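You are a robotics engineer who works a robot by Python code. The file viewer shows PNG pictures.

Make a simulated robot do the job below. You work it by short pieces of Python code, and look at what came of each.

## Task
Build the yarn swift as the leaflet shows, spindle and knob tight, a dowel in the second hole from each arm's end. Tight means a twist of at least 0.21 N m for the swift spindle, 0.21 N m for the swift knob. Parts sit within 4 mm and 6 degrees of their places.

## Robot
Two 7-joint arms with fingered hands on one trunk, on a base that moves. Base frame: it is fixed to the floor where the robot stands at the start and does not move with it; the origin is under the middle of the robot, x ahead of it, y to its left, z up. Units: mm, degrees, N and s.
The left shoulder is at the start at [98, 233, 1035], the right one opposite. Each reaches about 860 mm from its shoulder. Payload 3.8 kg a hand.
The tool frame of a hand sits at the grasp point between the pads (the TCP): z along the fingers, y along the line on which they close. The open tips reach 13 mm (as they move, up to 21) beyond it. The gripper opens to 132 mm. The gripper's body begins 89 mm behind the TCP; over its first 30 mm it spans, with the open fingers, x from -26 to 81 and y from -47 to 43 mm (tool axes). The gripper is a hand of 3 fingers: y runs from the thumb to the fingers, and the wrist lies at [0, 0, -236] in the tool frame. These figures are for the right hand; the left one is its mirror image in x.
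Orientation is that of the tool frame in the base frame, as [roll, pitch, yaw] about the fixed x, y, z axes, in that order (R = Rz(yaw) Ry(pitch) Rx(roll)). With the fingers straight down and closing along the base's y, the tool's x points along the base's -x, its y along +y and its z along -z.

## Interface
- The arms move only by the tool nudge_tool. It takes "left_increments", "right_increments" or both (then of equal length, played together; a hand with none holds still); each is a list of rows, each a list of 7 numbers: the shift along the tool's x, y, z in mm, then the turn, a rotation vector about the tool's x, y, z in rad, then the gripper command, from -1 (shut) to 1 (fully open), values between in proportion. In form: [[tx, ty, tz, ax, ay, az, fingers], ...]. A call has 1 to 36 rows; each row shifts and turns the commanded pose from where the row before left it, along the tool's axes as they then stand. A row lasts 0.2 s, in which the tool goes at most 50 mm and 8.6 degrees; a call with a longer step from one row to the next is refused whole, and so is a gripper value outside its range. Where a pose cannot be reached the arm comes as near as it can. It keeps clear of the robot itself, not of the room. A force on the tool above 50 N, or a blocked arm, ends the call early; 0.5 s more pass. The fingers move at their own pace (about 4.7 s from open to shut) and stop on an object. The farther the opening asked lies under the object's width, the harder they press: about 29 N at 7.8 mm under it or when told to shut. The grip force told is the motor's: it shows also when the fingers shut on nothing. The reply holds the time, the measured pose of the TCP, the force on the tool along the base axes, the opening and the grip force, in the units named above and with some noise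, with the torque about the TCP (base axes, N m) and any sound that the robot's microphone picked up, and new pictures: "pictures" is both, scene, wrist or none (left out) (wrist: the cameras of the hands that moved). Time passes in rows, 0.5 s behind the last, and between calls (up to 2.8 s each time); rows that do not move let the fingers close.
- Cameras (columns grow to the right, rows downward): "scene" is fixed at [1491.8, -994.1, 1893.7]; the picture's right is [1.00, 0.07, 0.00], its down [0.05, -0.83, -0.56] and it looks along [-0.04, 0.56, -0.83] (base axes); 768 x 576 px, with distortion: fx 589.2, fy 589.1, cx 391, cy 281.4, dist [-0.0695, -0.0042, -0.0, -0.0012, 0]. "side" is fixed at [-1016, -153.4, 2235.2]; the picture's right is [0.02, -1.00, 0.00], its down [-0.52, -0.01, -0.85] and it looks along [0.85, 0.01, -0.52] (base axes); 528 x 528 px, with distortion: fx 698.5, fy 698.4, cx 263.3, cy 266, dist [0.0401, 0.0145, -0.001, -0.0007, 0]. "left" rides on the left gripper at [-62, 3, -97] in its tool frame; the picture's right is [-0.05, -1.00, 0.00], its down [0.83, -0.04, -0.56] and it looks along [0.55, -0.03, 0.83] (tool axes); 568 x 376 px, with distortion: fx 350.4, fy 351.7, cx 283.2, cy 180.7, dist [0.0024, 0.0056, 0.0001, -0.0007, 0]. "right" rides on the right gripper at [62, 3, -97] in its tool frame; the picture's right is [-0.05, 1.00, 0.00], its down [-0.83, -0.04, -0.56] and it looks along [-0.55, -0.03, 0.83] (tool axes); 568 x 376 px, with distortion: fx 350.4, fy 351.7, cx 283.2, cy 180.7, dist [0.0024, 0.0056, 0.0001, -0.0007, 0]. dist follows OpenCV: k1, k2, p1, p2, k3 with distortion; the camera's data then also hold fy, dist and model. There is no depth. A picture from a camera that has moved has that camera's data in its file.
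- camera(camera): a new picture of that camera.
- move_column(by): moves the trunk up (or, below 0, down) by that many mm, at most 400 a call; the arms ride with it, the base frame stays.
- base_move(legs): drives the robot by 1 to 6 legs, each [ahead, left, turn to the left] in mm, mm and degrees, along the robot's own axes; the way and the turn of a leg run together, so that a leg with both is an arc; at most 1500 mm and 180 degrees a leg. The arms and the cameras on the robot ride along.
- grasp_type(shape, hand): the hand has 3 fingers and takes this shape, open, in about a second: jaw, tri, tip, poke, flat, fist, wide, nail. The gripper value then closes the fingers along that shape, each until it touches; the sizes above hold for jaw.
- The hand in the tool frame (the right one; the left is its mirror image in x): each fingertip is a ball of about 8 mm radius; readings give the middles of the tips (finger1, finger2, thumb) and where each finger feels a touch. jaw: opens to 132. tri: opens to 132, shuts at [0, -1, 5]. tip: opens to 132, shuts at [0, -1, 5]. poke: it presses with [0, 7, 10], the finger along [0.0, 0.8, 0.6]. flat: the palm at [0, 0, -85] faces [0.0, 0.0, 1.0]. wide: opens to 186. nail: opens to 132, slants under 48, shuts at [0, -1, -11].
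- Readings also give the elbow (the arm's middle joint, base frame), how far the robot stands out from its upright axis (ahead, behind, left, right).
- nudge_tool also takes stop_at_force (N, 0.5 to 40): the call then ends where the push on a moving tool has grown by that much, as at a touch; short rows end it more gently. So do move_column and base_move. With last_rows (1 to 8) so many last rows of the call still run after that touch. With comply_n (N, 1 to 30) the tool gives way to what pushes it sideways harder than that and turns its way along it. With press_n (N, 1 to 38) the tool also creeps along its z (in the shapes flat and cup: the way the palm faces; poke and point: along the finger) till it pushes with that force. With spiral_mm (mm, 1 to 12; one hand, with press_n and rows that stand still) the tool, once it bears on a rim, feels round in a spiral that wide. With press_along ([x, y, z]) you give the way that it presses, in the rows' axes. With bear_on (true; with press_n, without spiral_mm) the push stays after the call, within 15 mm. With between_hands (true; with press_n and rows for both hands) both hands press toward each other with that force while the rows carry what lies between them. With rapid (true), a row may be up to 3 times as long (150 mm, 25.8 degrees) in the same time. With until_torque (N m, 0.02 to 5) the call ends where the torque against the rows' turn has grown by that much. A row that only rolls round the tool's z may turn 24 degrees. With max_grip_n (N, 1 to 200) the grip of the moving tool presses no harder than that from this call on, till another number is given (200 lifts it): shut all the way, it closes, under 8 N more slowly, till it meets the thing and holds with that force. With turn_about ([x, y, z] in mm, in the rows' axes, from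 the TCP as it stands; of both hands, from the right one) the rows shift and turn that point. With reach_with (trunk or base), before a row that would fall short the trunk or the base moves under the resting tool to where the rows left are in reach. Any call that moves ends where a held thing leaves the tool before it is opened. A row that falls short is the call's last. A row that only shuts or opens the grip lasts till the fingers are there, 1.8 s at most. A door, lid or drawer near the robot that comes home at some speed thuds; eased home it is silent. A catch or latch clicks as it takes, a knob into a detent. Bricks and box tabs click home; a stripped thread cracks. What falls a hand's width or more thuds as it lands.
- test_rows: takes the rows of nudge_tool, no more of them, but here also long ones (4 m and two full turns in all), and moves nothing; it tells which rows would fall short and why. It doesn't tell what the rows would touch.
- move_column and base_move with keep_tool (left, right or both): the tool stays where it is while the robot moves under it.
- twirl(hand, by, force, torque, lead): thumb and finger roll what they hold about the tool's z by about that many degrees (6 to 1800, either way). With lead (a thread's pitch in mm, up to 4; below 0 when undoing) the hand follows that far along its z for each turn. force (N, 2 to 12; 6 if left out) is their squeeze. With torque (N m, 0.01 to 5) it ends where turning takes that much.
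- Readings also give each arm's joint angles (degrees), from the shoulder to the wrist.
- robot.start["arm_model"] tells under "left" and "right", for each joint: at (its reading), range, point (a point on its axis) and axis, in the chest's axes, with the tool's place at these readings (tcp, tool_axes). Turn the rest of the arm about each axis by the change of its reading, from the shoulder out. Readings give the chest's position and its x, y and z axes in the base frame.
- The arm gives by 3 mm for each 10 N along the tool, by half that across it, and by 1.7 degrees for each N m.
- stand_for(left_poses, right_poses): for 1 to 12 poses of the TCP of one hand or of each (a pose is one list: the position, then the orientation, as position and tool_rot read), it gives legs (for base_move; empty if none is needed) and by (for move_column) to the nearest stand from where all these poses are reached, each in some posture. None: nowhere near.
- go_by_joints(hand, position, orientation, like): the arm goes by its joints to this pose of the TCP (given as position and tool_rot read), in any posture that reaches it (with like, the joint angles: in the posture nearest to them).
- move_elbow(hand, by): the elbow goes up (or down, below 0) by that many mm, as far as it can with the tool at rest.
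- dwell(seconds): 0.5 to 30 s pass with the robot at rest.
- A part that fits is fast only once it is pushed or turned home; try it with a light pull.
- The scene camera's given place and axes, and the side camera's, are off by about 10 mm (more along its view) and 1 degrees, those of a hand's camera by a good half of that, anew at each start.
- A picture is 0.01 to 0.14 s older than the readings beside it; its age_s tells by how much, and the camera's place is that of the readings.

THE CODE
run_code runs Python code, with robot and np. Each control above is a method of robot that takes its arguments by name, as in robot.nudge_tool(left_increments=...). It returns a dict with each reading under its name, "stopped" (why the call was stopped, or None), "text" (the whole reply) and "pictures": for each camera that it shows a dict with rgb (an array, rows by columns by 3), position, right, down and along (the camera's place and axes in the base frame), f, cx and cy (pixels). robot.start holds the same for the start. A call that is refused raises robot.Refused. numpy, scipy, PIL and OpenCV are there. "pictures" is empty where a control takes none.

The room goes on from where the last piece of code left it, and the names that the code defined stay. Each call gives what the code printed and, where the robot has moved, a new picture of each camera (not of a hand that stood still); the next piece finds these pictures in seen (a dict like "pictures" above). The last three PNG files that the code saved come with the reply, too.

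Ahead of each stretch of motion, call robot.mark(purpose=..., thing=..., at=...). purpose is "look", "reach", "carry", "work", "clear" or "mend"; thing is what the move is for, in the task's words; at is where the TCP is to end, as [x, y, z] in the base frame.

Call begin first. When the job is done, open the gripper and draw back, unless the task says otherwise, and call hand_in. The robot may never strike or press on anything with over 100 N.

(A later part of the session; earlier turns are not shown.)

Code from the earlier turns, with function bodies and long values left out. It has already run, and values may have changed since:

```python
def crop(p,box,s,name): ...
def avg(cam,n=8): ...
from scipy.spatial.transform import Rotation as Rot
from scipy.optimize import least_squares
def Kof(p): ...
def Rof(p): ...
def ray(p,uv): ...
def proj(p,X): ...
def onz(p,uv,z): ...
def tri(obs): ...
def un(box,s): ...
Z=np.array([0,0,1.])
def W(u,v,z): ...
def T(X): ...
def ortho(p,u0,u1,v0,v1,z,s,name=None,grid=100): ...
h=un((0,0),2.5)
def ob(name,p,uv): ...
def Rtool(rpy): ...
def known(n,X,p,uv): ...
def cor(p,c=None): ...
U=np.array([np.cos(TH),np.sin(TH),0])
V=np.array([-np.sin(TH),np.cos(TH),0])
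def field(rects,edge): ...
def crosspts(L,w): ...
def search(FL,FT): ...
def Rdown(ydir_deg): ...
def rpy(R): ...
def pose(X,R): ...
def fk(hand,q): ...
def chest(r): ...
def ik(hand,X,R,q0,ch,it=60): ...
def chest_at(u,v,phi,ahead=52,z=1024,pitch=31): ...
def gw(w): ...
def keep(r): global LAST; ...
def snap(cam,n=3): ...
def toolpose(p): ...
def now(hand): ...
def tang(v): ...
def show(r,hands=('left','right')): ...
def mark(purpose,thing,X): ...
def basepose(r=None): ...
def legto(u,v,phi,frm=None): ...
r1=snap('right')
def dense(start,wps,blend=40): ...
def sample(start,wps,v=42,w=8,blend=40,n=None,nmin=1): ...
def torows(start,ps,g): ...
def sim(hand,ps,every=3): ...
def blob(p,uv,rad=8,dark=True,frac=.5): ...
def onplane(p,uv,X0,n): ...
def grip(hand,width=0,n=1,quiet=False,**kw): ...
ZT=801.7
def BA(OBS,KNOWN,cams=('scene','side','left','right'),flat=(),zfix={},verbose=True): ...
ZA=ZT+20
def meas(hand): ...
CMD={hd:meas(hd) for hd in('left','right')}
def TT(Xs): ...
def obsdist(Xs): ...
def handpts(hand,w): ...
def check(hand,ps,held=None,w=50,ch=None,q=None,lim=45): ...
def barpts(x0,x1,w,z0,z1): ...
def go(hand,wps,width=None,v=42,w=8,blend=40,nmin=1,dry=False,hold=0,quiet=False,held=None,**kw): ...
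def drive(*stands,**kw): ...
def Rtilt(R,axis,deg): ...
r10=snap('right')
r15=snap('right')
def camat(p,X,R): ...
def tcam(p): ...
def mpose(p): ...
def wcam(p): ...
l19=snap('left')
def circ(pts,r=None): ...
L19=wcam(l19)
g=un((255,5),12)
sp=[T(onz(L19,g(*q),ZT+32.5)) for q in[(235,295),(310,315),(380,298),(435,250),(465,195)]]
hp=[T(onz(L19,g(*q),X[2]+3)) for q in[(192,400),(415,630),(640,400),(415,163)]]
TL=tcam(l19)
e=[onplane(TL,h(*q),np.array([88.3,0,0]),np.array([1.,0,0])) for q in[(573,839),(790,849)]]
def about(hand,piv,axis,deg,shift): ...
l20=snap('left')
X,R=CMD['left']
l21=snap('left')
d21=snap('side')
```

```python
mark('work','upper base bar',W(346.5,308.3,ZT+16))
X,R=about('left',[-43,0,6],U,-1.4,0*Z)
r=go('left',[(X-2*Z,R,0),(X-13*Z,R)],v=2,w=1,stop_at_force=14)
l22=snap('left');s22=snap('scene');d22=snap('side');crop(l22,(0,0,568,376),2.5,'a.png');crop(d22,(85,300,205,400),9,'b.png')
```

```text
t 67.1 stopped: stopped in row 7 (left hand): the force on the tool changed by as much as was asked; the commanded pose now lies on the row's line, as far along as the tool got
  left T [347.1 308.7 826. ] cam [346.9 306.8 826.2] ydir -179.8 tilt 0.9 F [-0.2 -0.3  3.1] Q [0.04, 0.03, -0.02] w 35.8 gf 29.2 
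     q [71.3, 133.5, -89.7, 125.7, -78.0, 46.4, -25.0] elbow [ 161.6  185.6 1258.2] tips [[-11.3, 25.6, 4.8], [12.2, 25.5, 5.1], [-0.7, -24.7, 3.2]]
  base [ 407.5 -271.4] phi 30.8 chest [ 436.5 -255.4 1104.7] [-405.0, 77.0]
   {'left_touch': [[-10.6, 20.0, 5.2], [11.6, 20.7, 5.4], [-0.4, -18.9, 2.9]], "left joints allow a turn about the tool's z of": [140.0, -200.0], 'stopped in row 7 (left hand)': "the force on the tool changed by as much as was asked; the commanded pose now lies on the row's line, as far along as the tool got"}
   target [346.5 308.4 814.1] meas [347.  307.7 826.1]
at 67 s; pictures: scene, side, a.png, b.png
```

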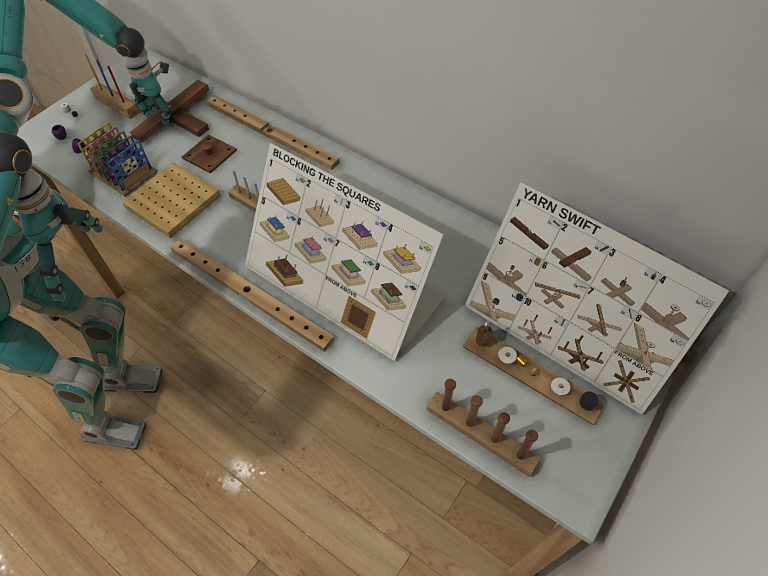

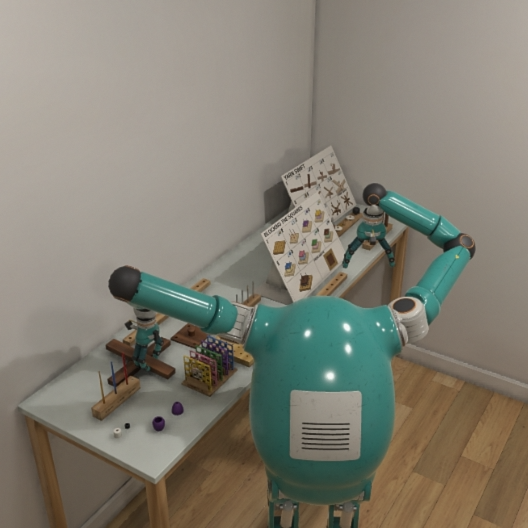

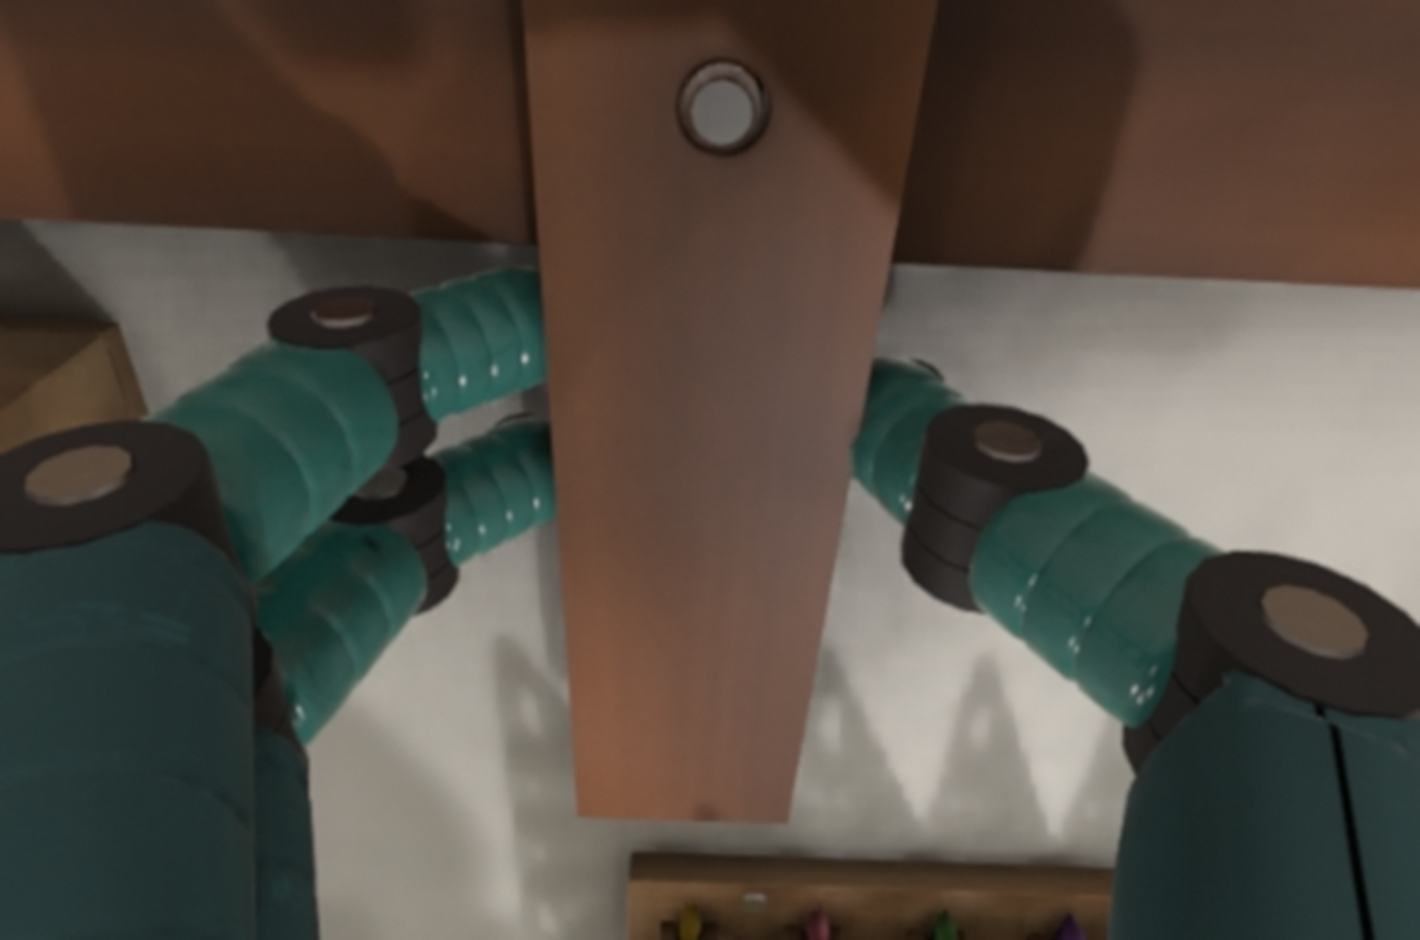

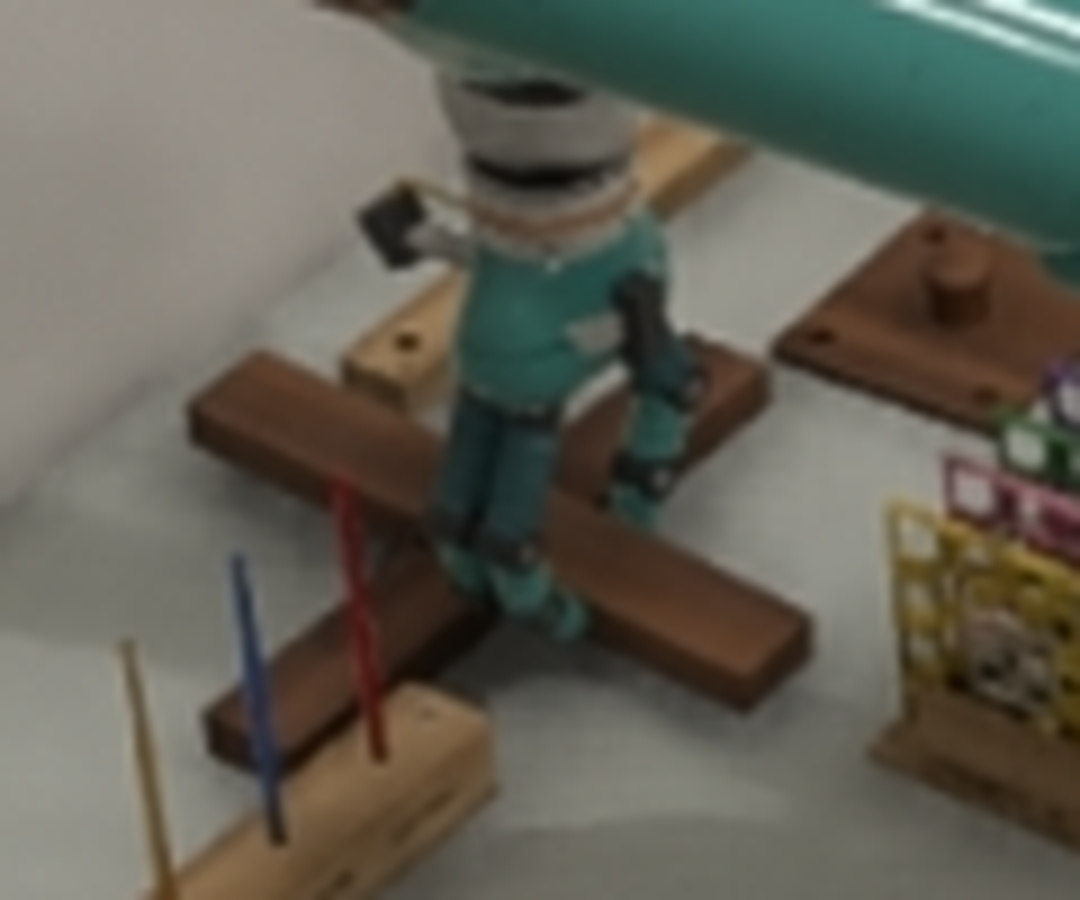

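```python
def enh(p,box,s,name,gam=.6):
    a=p['rgb'].astype(float);c=a[box[1]:box[3],box[0]:box[2]];lo,hi=np.percentile(c,[.3,99.9]);crop((np.clip((a-lo)/(hi-lo),0,1)**gam*255).astype(np.uint8),box,s,name)
l22=snap('left',10)
enh(l21,(262,13,318,69),16,'a.png',.8);enh(l22,(262,13,318,69),16,'b.png',.8)
L22=wcam(l22);X,R=mpose(l22);print(proj(L22,[L22['position']-100*Z]))
```

```text
[[281.1 -46. ]]
at 67 s; pictures: a.png, b.png
```

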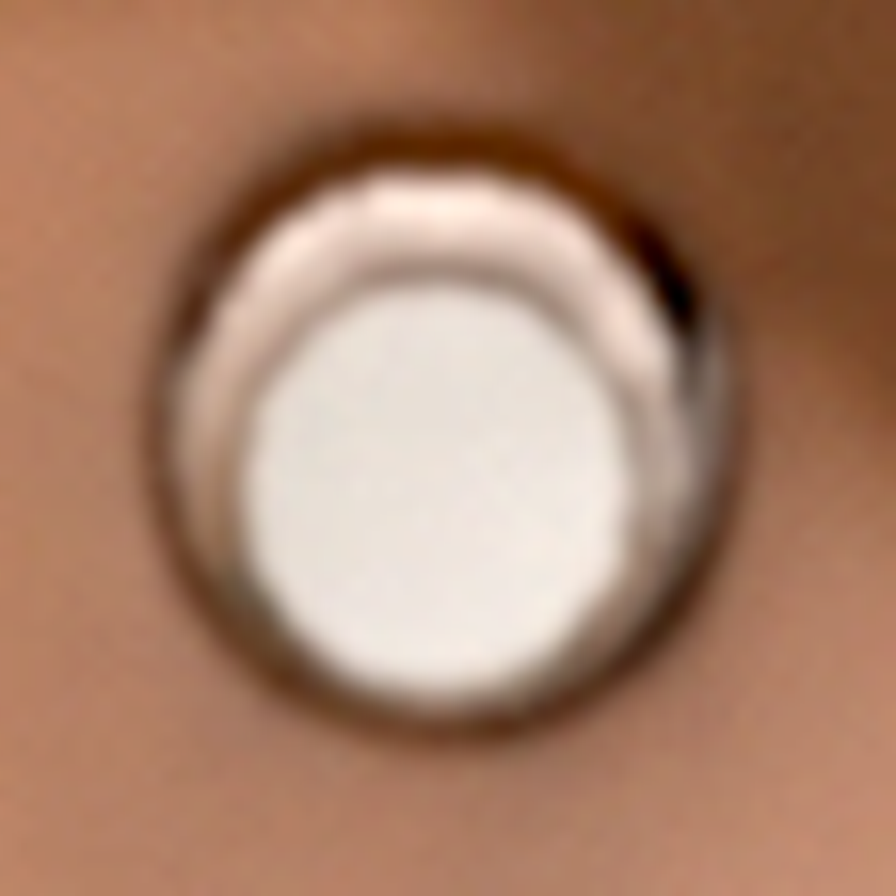

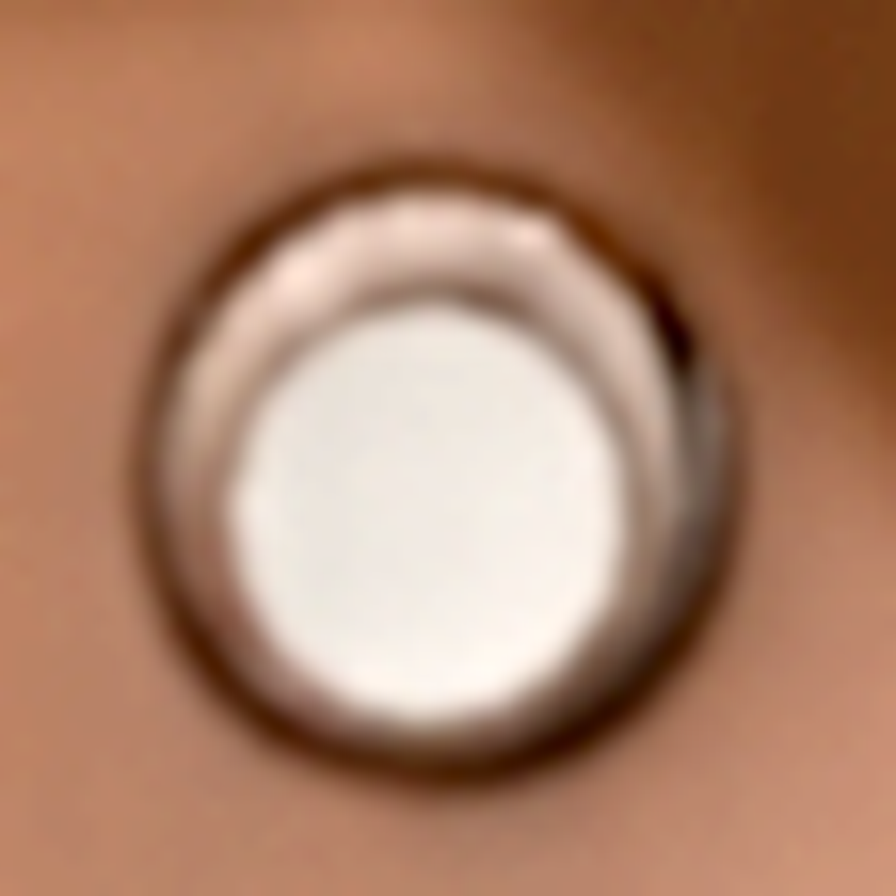

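```python
X,R=CMD['left']
r=go('left',[(X+2.5*Z-.2*U,R,0),(X+2.5*Z-.6*U,R,0),(X-.6*U,R,0),(X-11*Z-.6*U,R)],v=1.6,w=1,stop_at_force=8)
l23=snap('left');s23=snap('scene');d23=snap('side');crop(l23,(0,0,568,376),2.5,'a.png');crop(d23,(85,300,205,400),9,'b.png');enh(l23,(262,13,318,79),14,'c.png',.8)
```

```text
t 69.1 stopped: stopped in row 7 (left hand): the force on the tool changed by as much as was asked; the commanded pose now lies on the row's line, as far along as the tool got
  left T [346.7 308.5 826. ] cam [346.3 308.2 826. ] ydir -179.8 tilt 0.8 F [0.  0.1 3.4] Q [0.02, 0.01, -0.01] w 35.9 gf 29.3 
     q [71.1, 133.6, -89.7, 125.6, -77.6, 46.2, -25.5] elbow [ 158.7  181.8 1260.9] tips [[-11.3, 25.6, 4.8], [12.2, 25.5, 5.1], [-0.7, -24.7, 3.2]]
  base [ 407.4 -271.5] phi 30.8 chest [ 436.5 -255.3 1104.7] [-405.0, 77.0]
   {'left_touch': [[-10.9, 20.8, 5.5], [11.8, 20.9, 4.8], [-0.1, -18.5, 3.0]], "left joints allow a turn about the tool's z of": [140.0, -200.0], 'stopped in row 7 (left hand)': "the force on the tool changed by as much as was asked; the commanded pose now lies on the row's line, as far along as the tool got"}
   target [346.4 307.7 815.1] meas [346.5 308.3 826. ]
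at 69 s; pictures: scene, side, a.png, b.png, c.png
```

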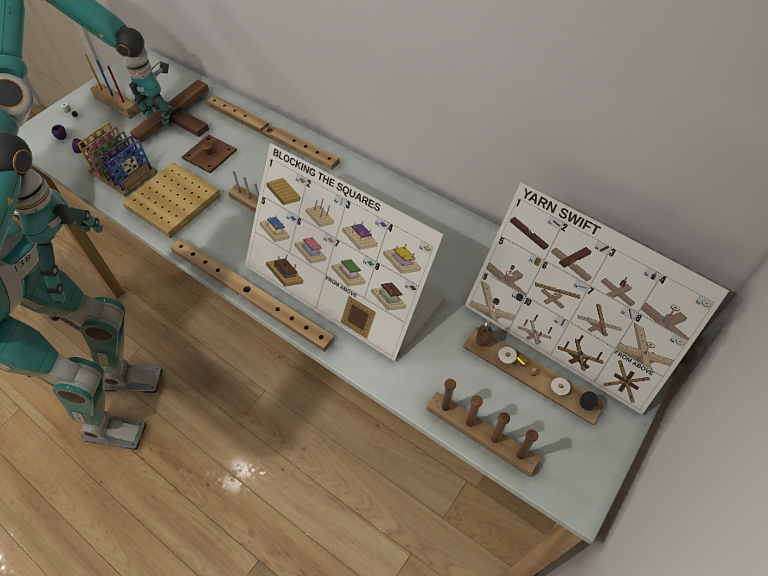

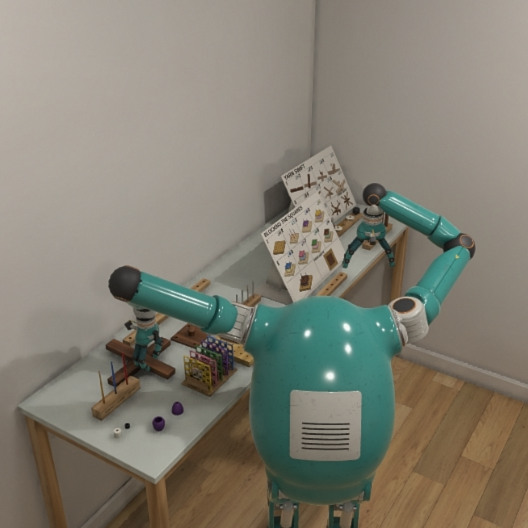

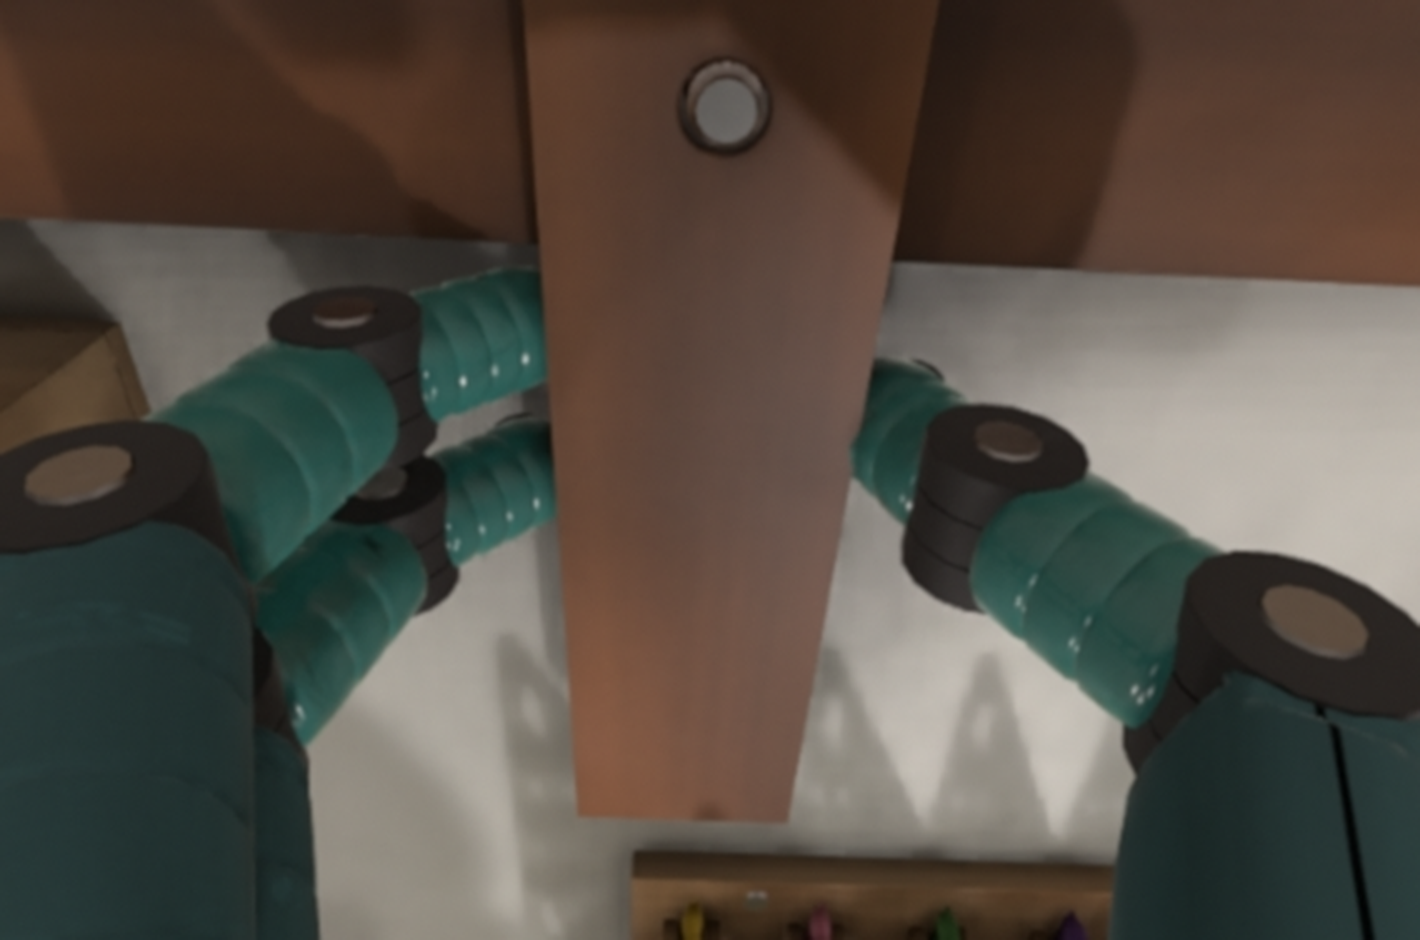

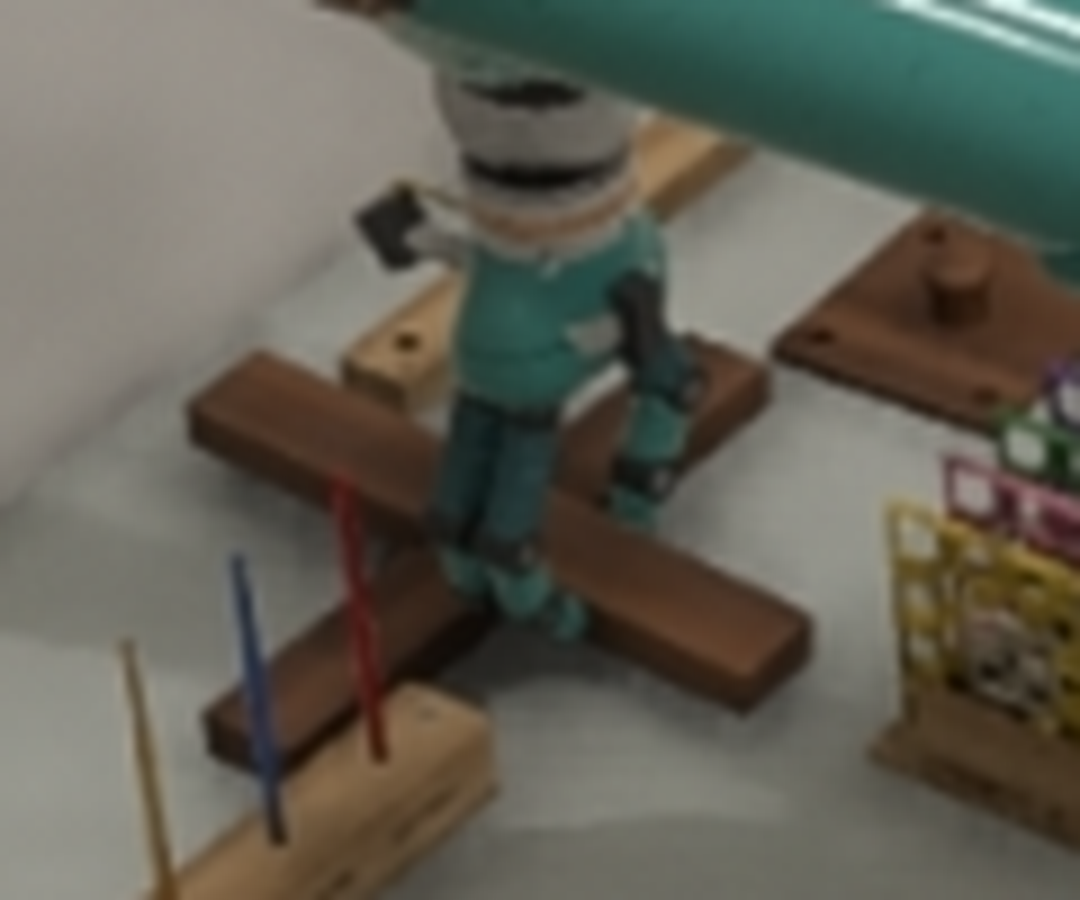

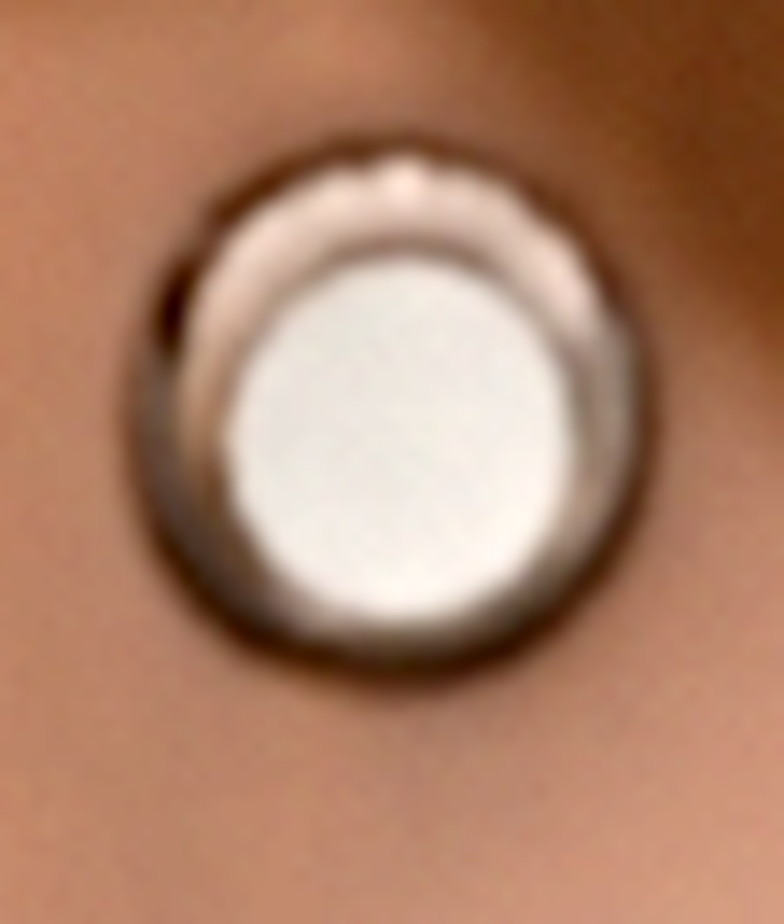

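```python
X,R=about('left',[-43,0,-5],U,-2.3,0*V)
r=go('left',[(X+1.5*Z,R,0),(X,R,0),(X-13*Z,R)],v=1.8,w=.9,stop_at_force=8)
l24=snap('left');s24=snap('scene');d24=snap('side');crop(l24,(0,0,568,376),2.5,'a.png');crop(d24,(85,300,205,400),9,'b.png');enh(l24,(262,13,318,79),14,'c.png',.8)
```

```text
t 72.3 stopped: stopped in row 13 (left hand): the force on the tool changed by as much as was asked; the commanded pose now lies on the row's line, as far along as the tool got
  left T [345.6 307.9 816.4] cam [345.7 308.2 816.6] ydir -179.8 tilt 2.0 F [0.2 0.  1.1] Q [0.03, -0.03, -0.02] w 35.8 gf 28.7 
     q [70.9, 131.6, -90.6, 123.0, -74.3, 46.9, -28.7] elbow [ 166.7  192.7 1255.8] tips [[-11.3, 25.6, 4.8], [12.2, 25.5, 5.1], [-0.7, -24.7, 3.2]]
  base [ 407.4 -271.5] phi 30.8 chest [ 436.4 -255.2 1104.7] [-405.0, 77.0]
   {'left_touch': [[-10.9, 20.3, 4.5], [12.0, 20.7, 5.3], [0.2, -19.8, 3.2]], "left joints allow a turn about the tool's z of": [140.0, -250.0], 'stopped in row 13 (left hand)': "the force on the tool changed by as much as was asked; the commanded pose now lies on the row's line, as far along as the tool got"}
   target [346.5 308.1 814.7] meas [345.7 308.  816.5]
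at 72 s; pictures: scene, left, side, a.png, b.png, c.png
```

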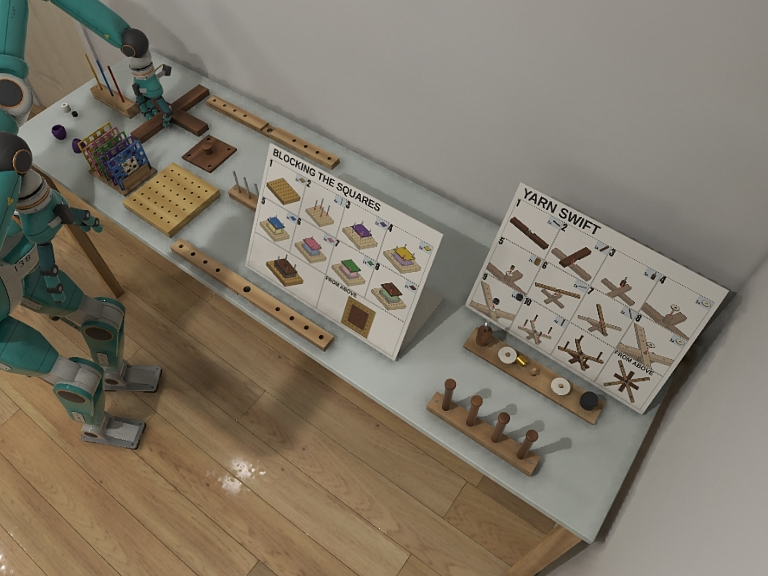

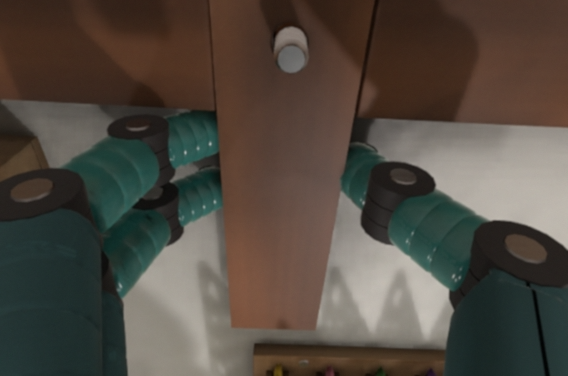

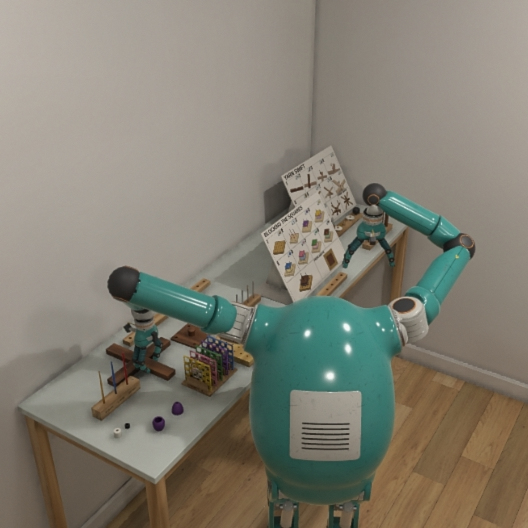

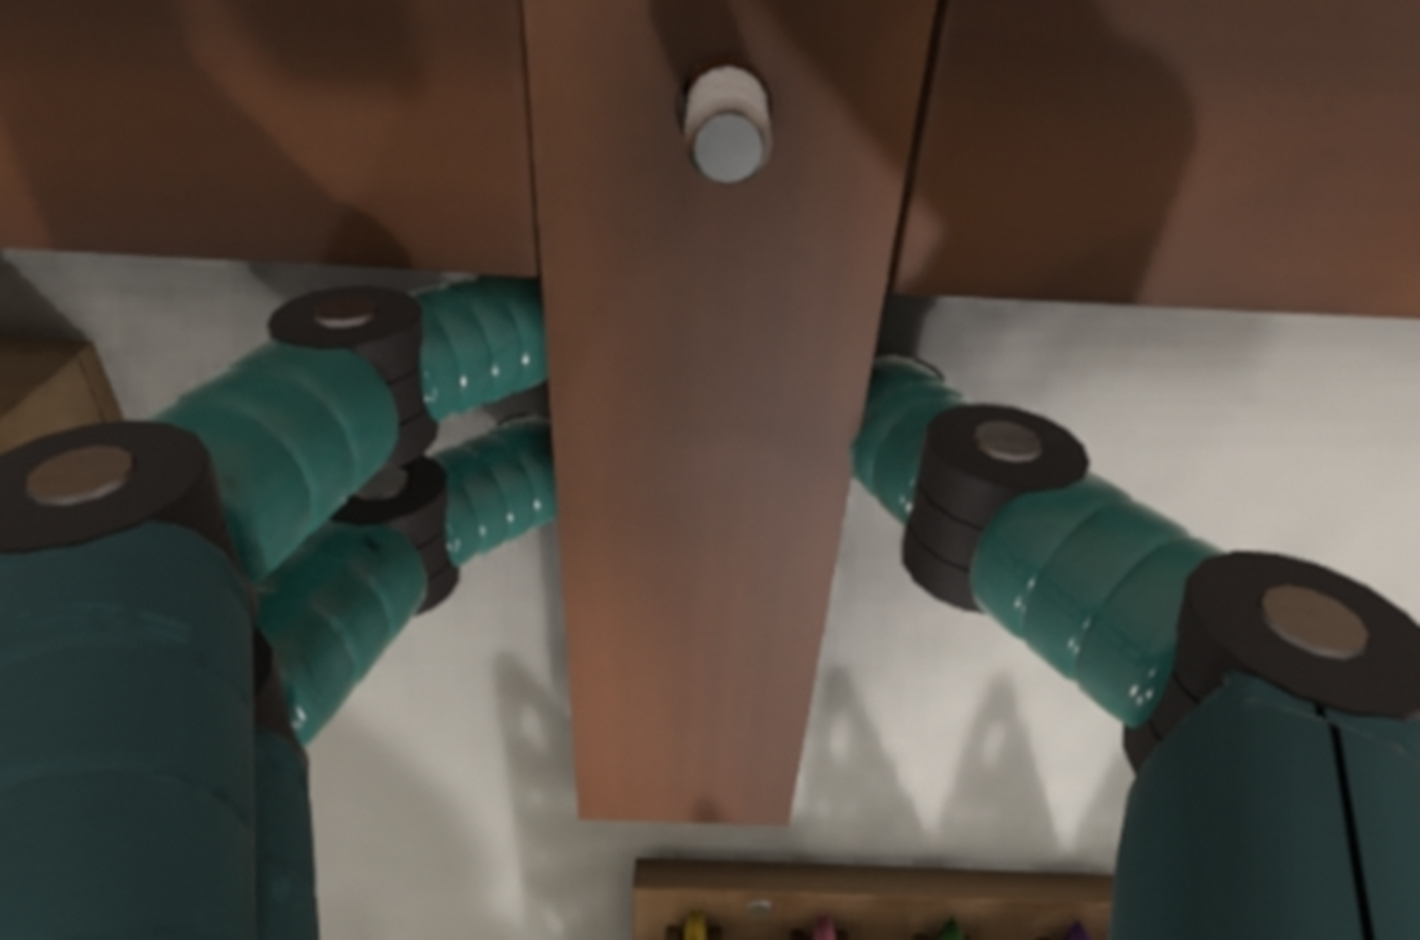

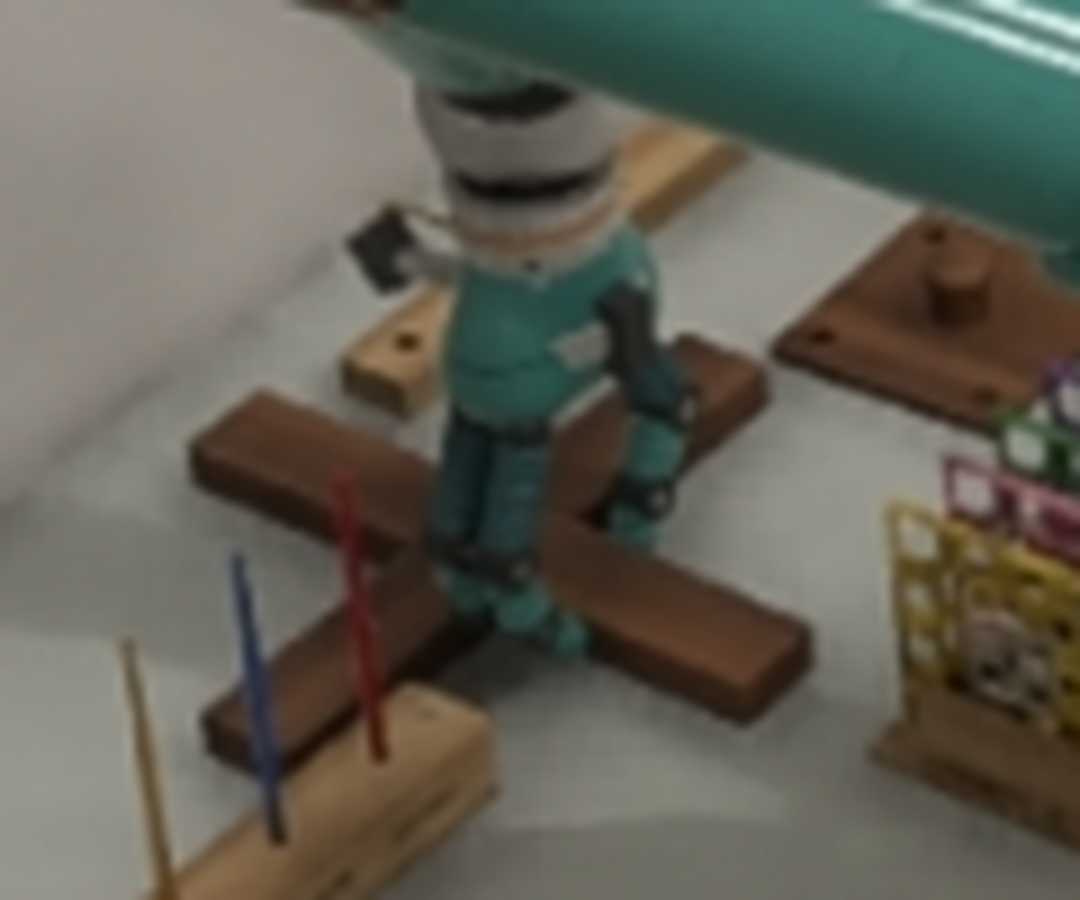

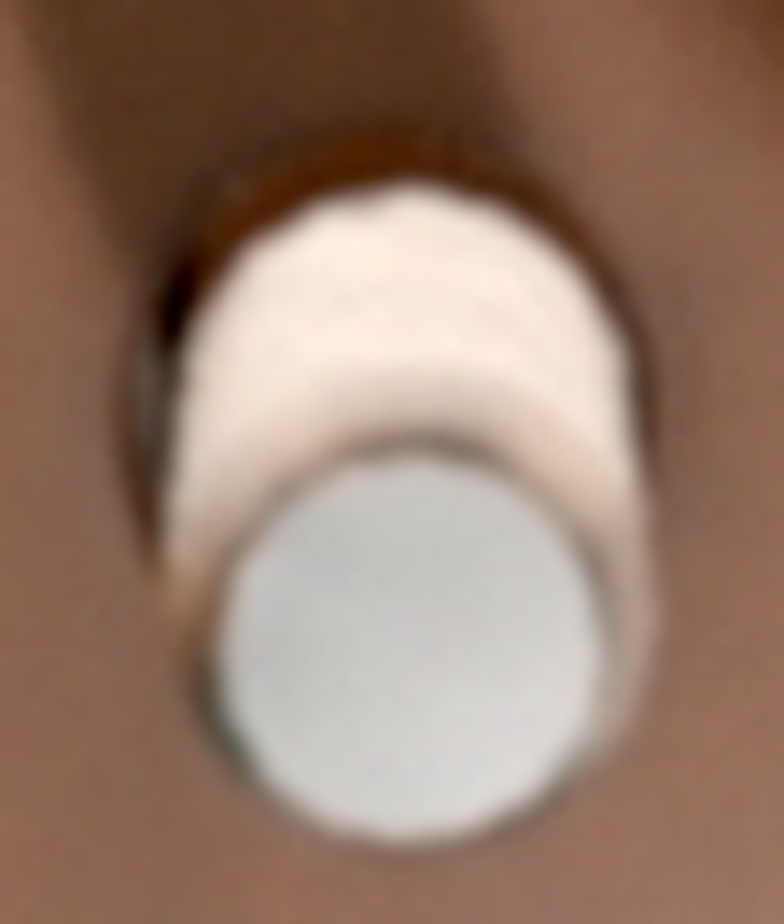

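```python
mark('clear','upper base bar',W(590,170,1115))
r=grip('left',52,quiet=True);l25=snap('left')
X,R=CMD['left']
r=go('left',[(X+110*Z-3*V,None,70),(W(590,170,1115),Rdown(125))],v=40)
s25=snap('scene');d25=snap('side');l26=snap('left')
crop(r1,(0,0,568,376),2.5,'a.png');crop(r10,(0,0,568,376),2.5,'b.png');crop(r15,(0,0,568,376),2.5,'c.png')
```

```text
t 76.6 stopped: None
  left T [ 589.7  171.8 1115.8] cam [ 588.6  172.6 1117.3] ydir 124.8 tilt 0.2 F [0.9 0.1 0.1] Q [0.03, -0.03, 0.02] w 51.9 gf 0.1 
     q [112.4, 89.5, -47.1, 113.5, -59.5, 115.2, -25.6] elbow [ 348.   281.1 1211.8] tips [[-12.7, 32.8, 5.1], [11.9, 33.5, 5.4], [0.1, -34.7, 4.4]]
  base [ 407.4 -271.5] phi 30.8 chest [ 436.5 -254.8 1104.3] [-405.0, 77.0]
   {"left joints allow a turn about the tool's z of": [140.0, -200.0]}
   target [ 590.  170. 1115.] meas [ 589.1  172.2 1116.6]
at 77 s; pictures: scene, left, side, a.png, b.png, c.png
```

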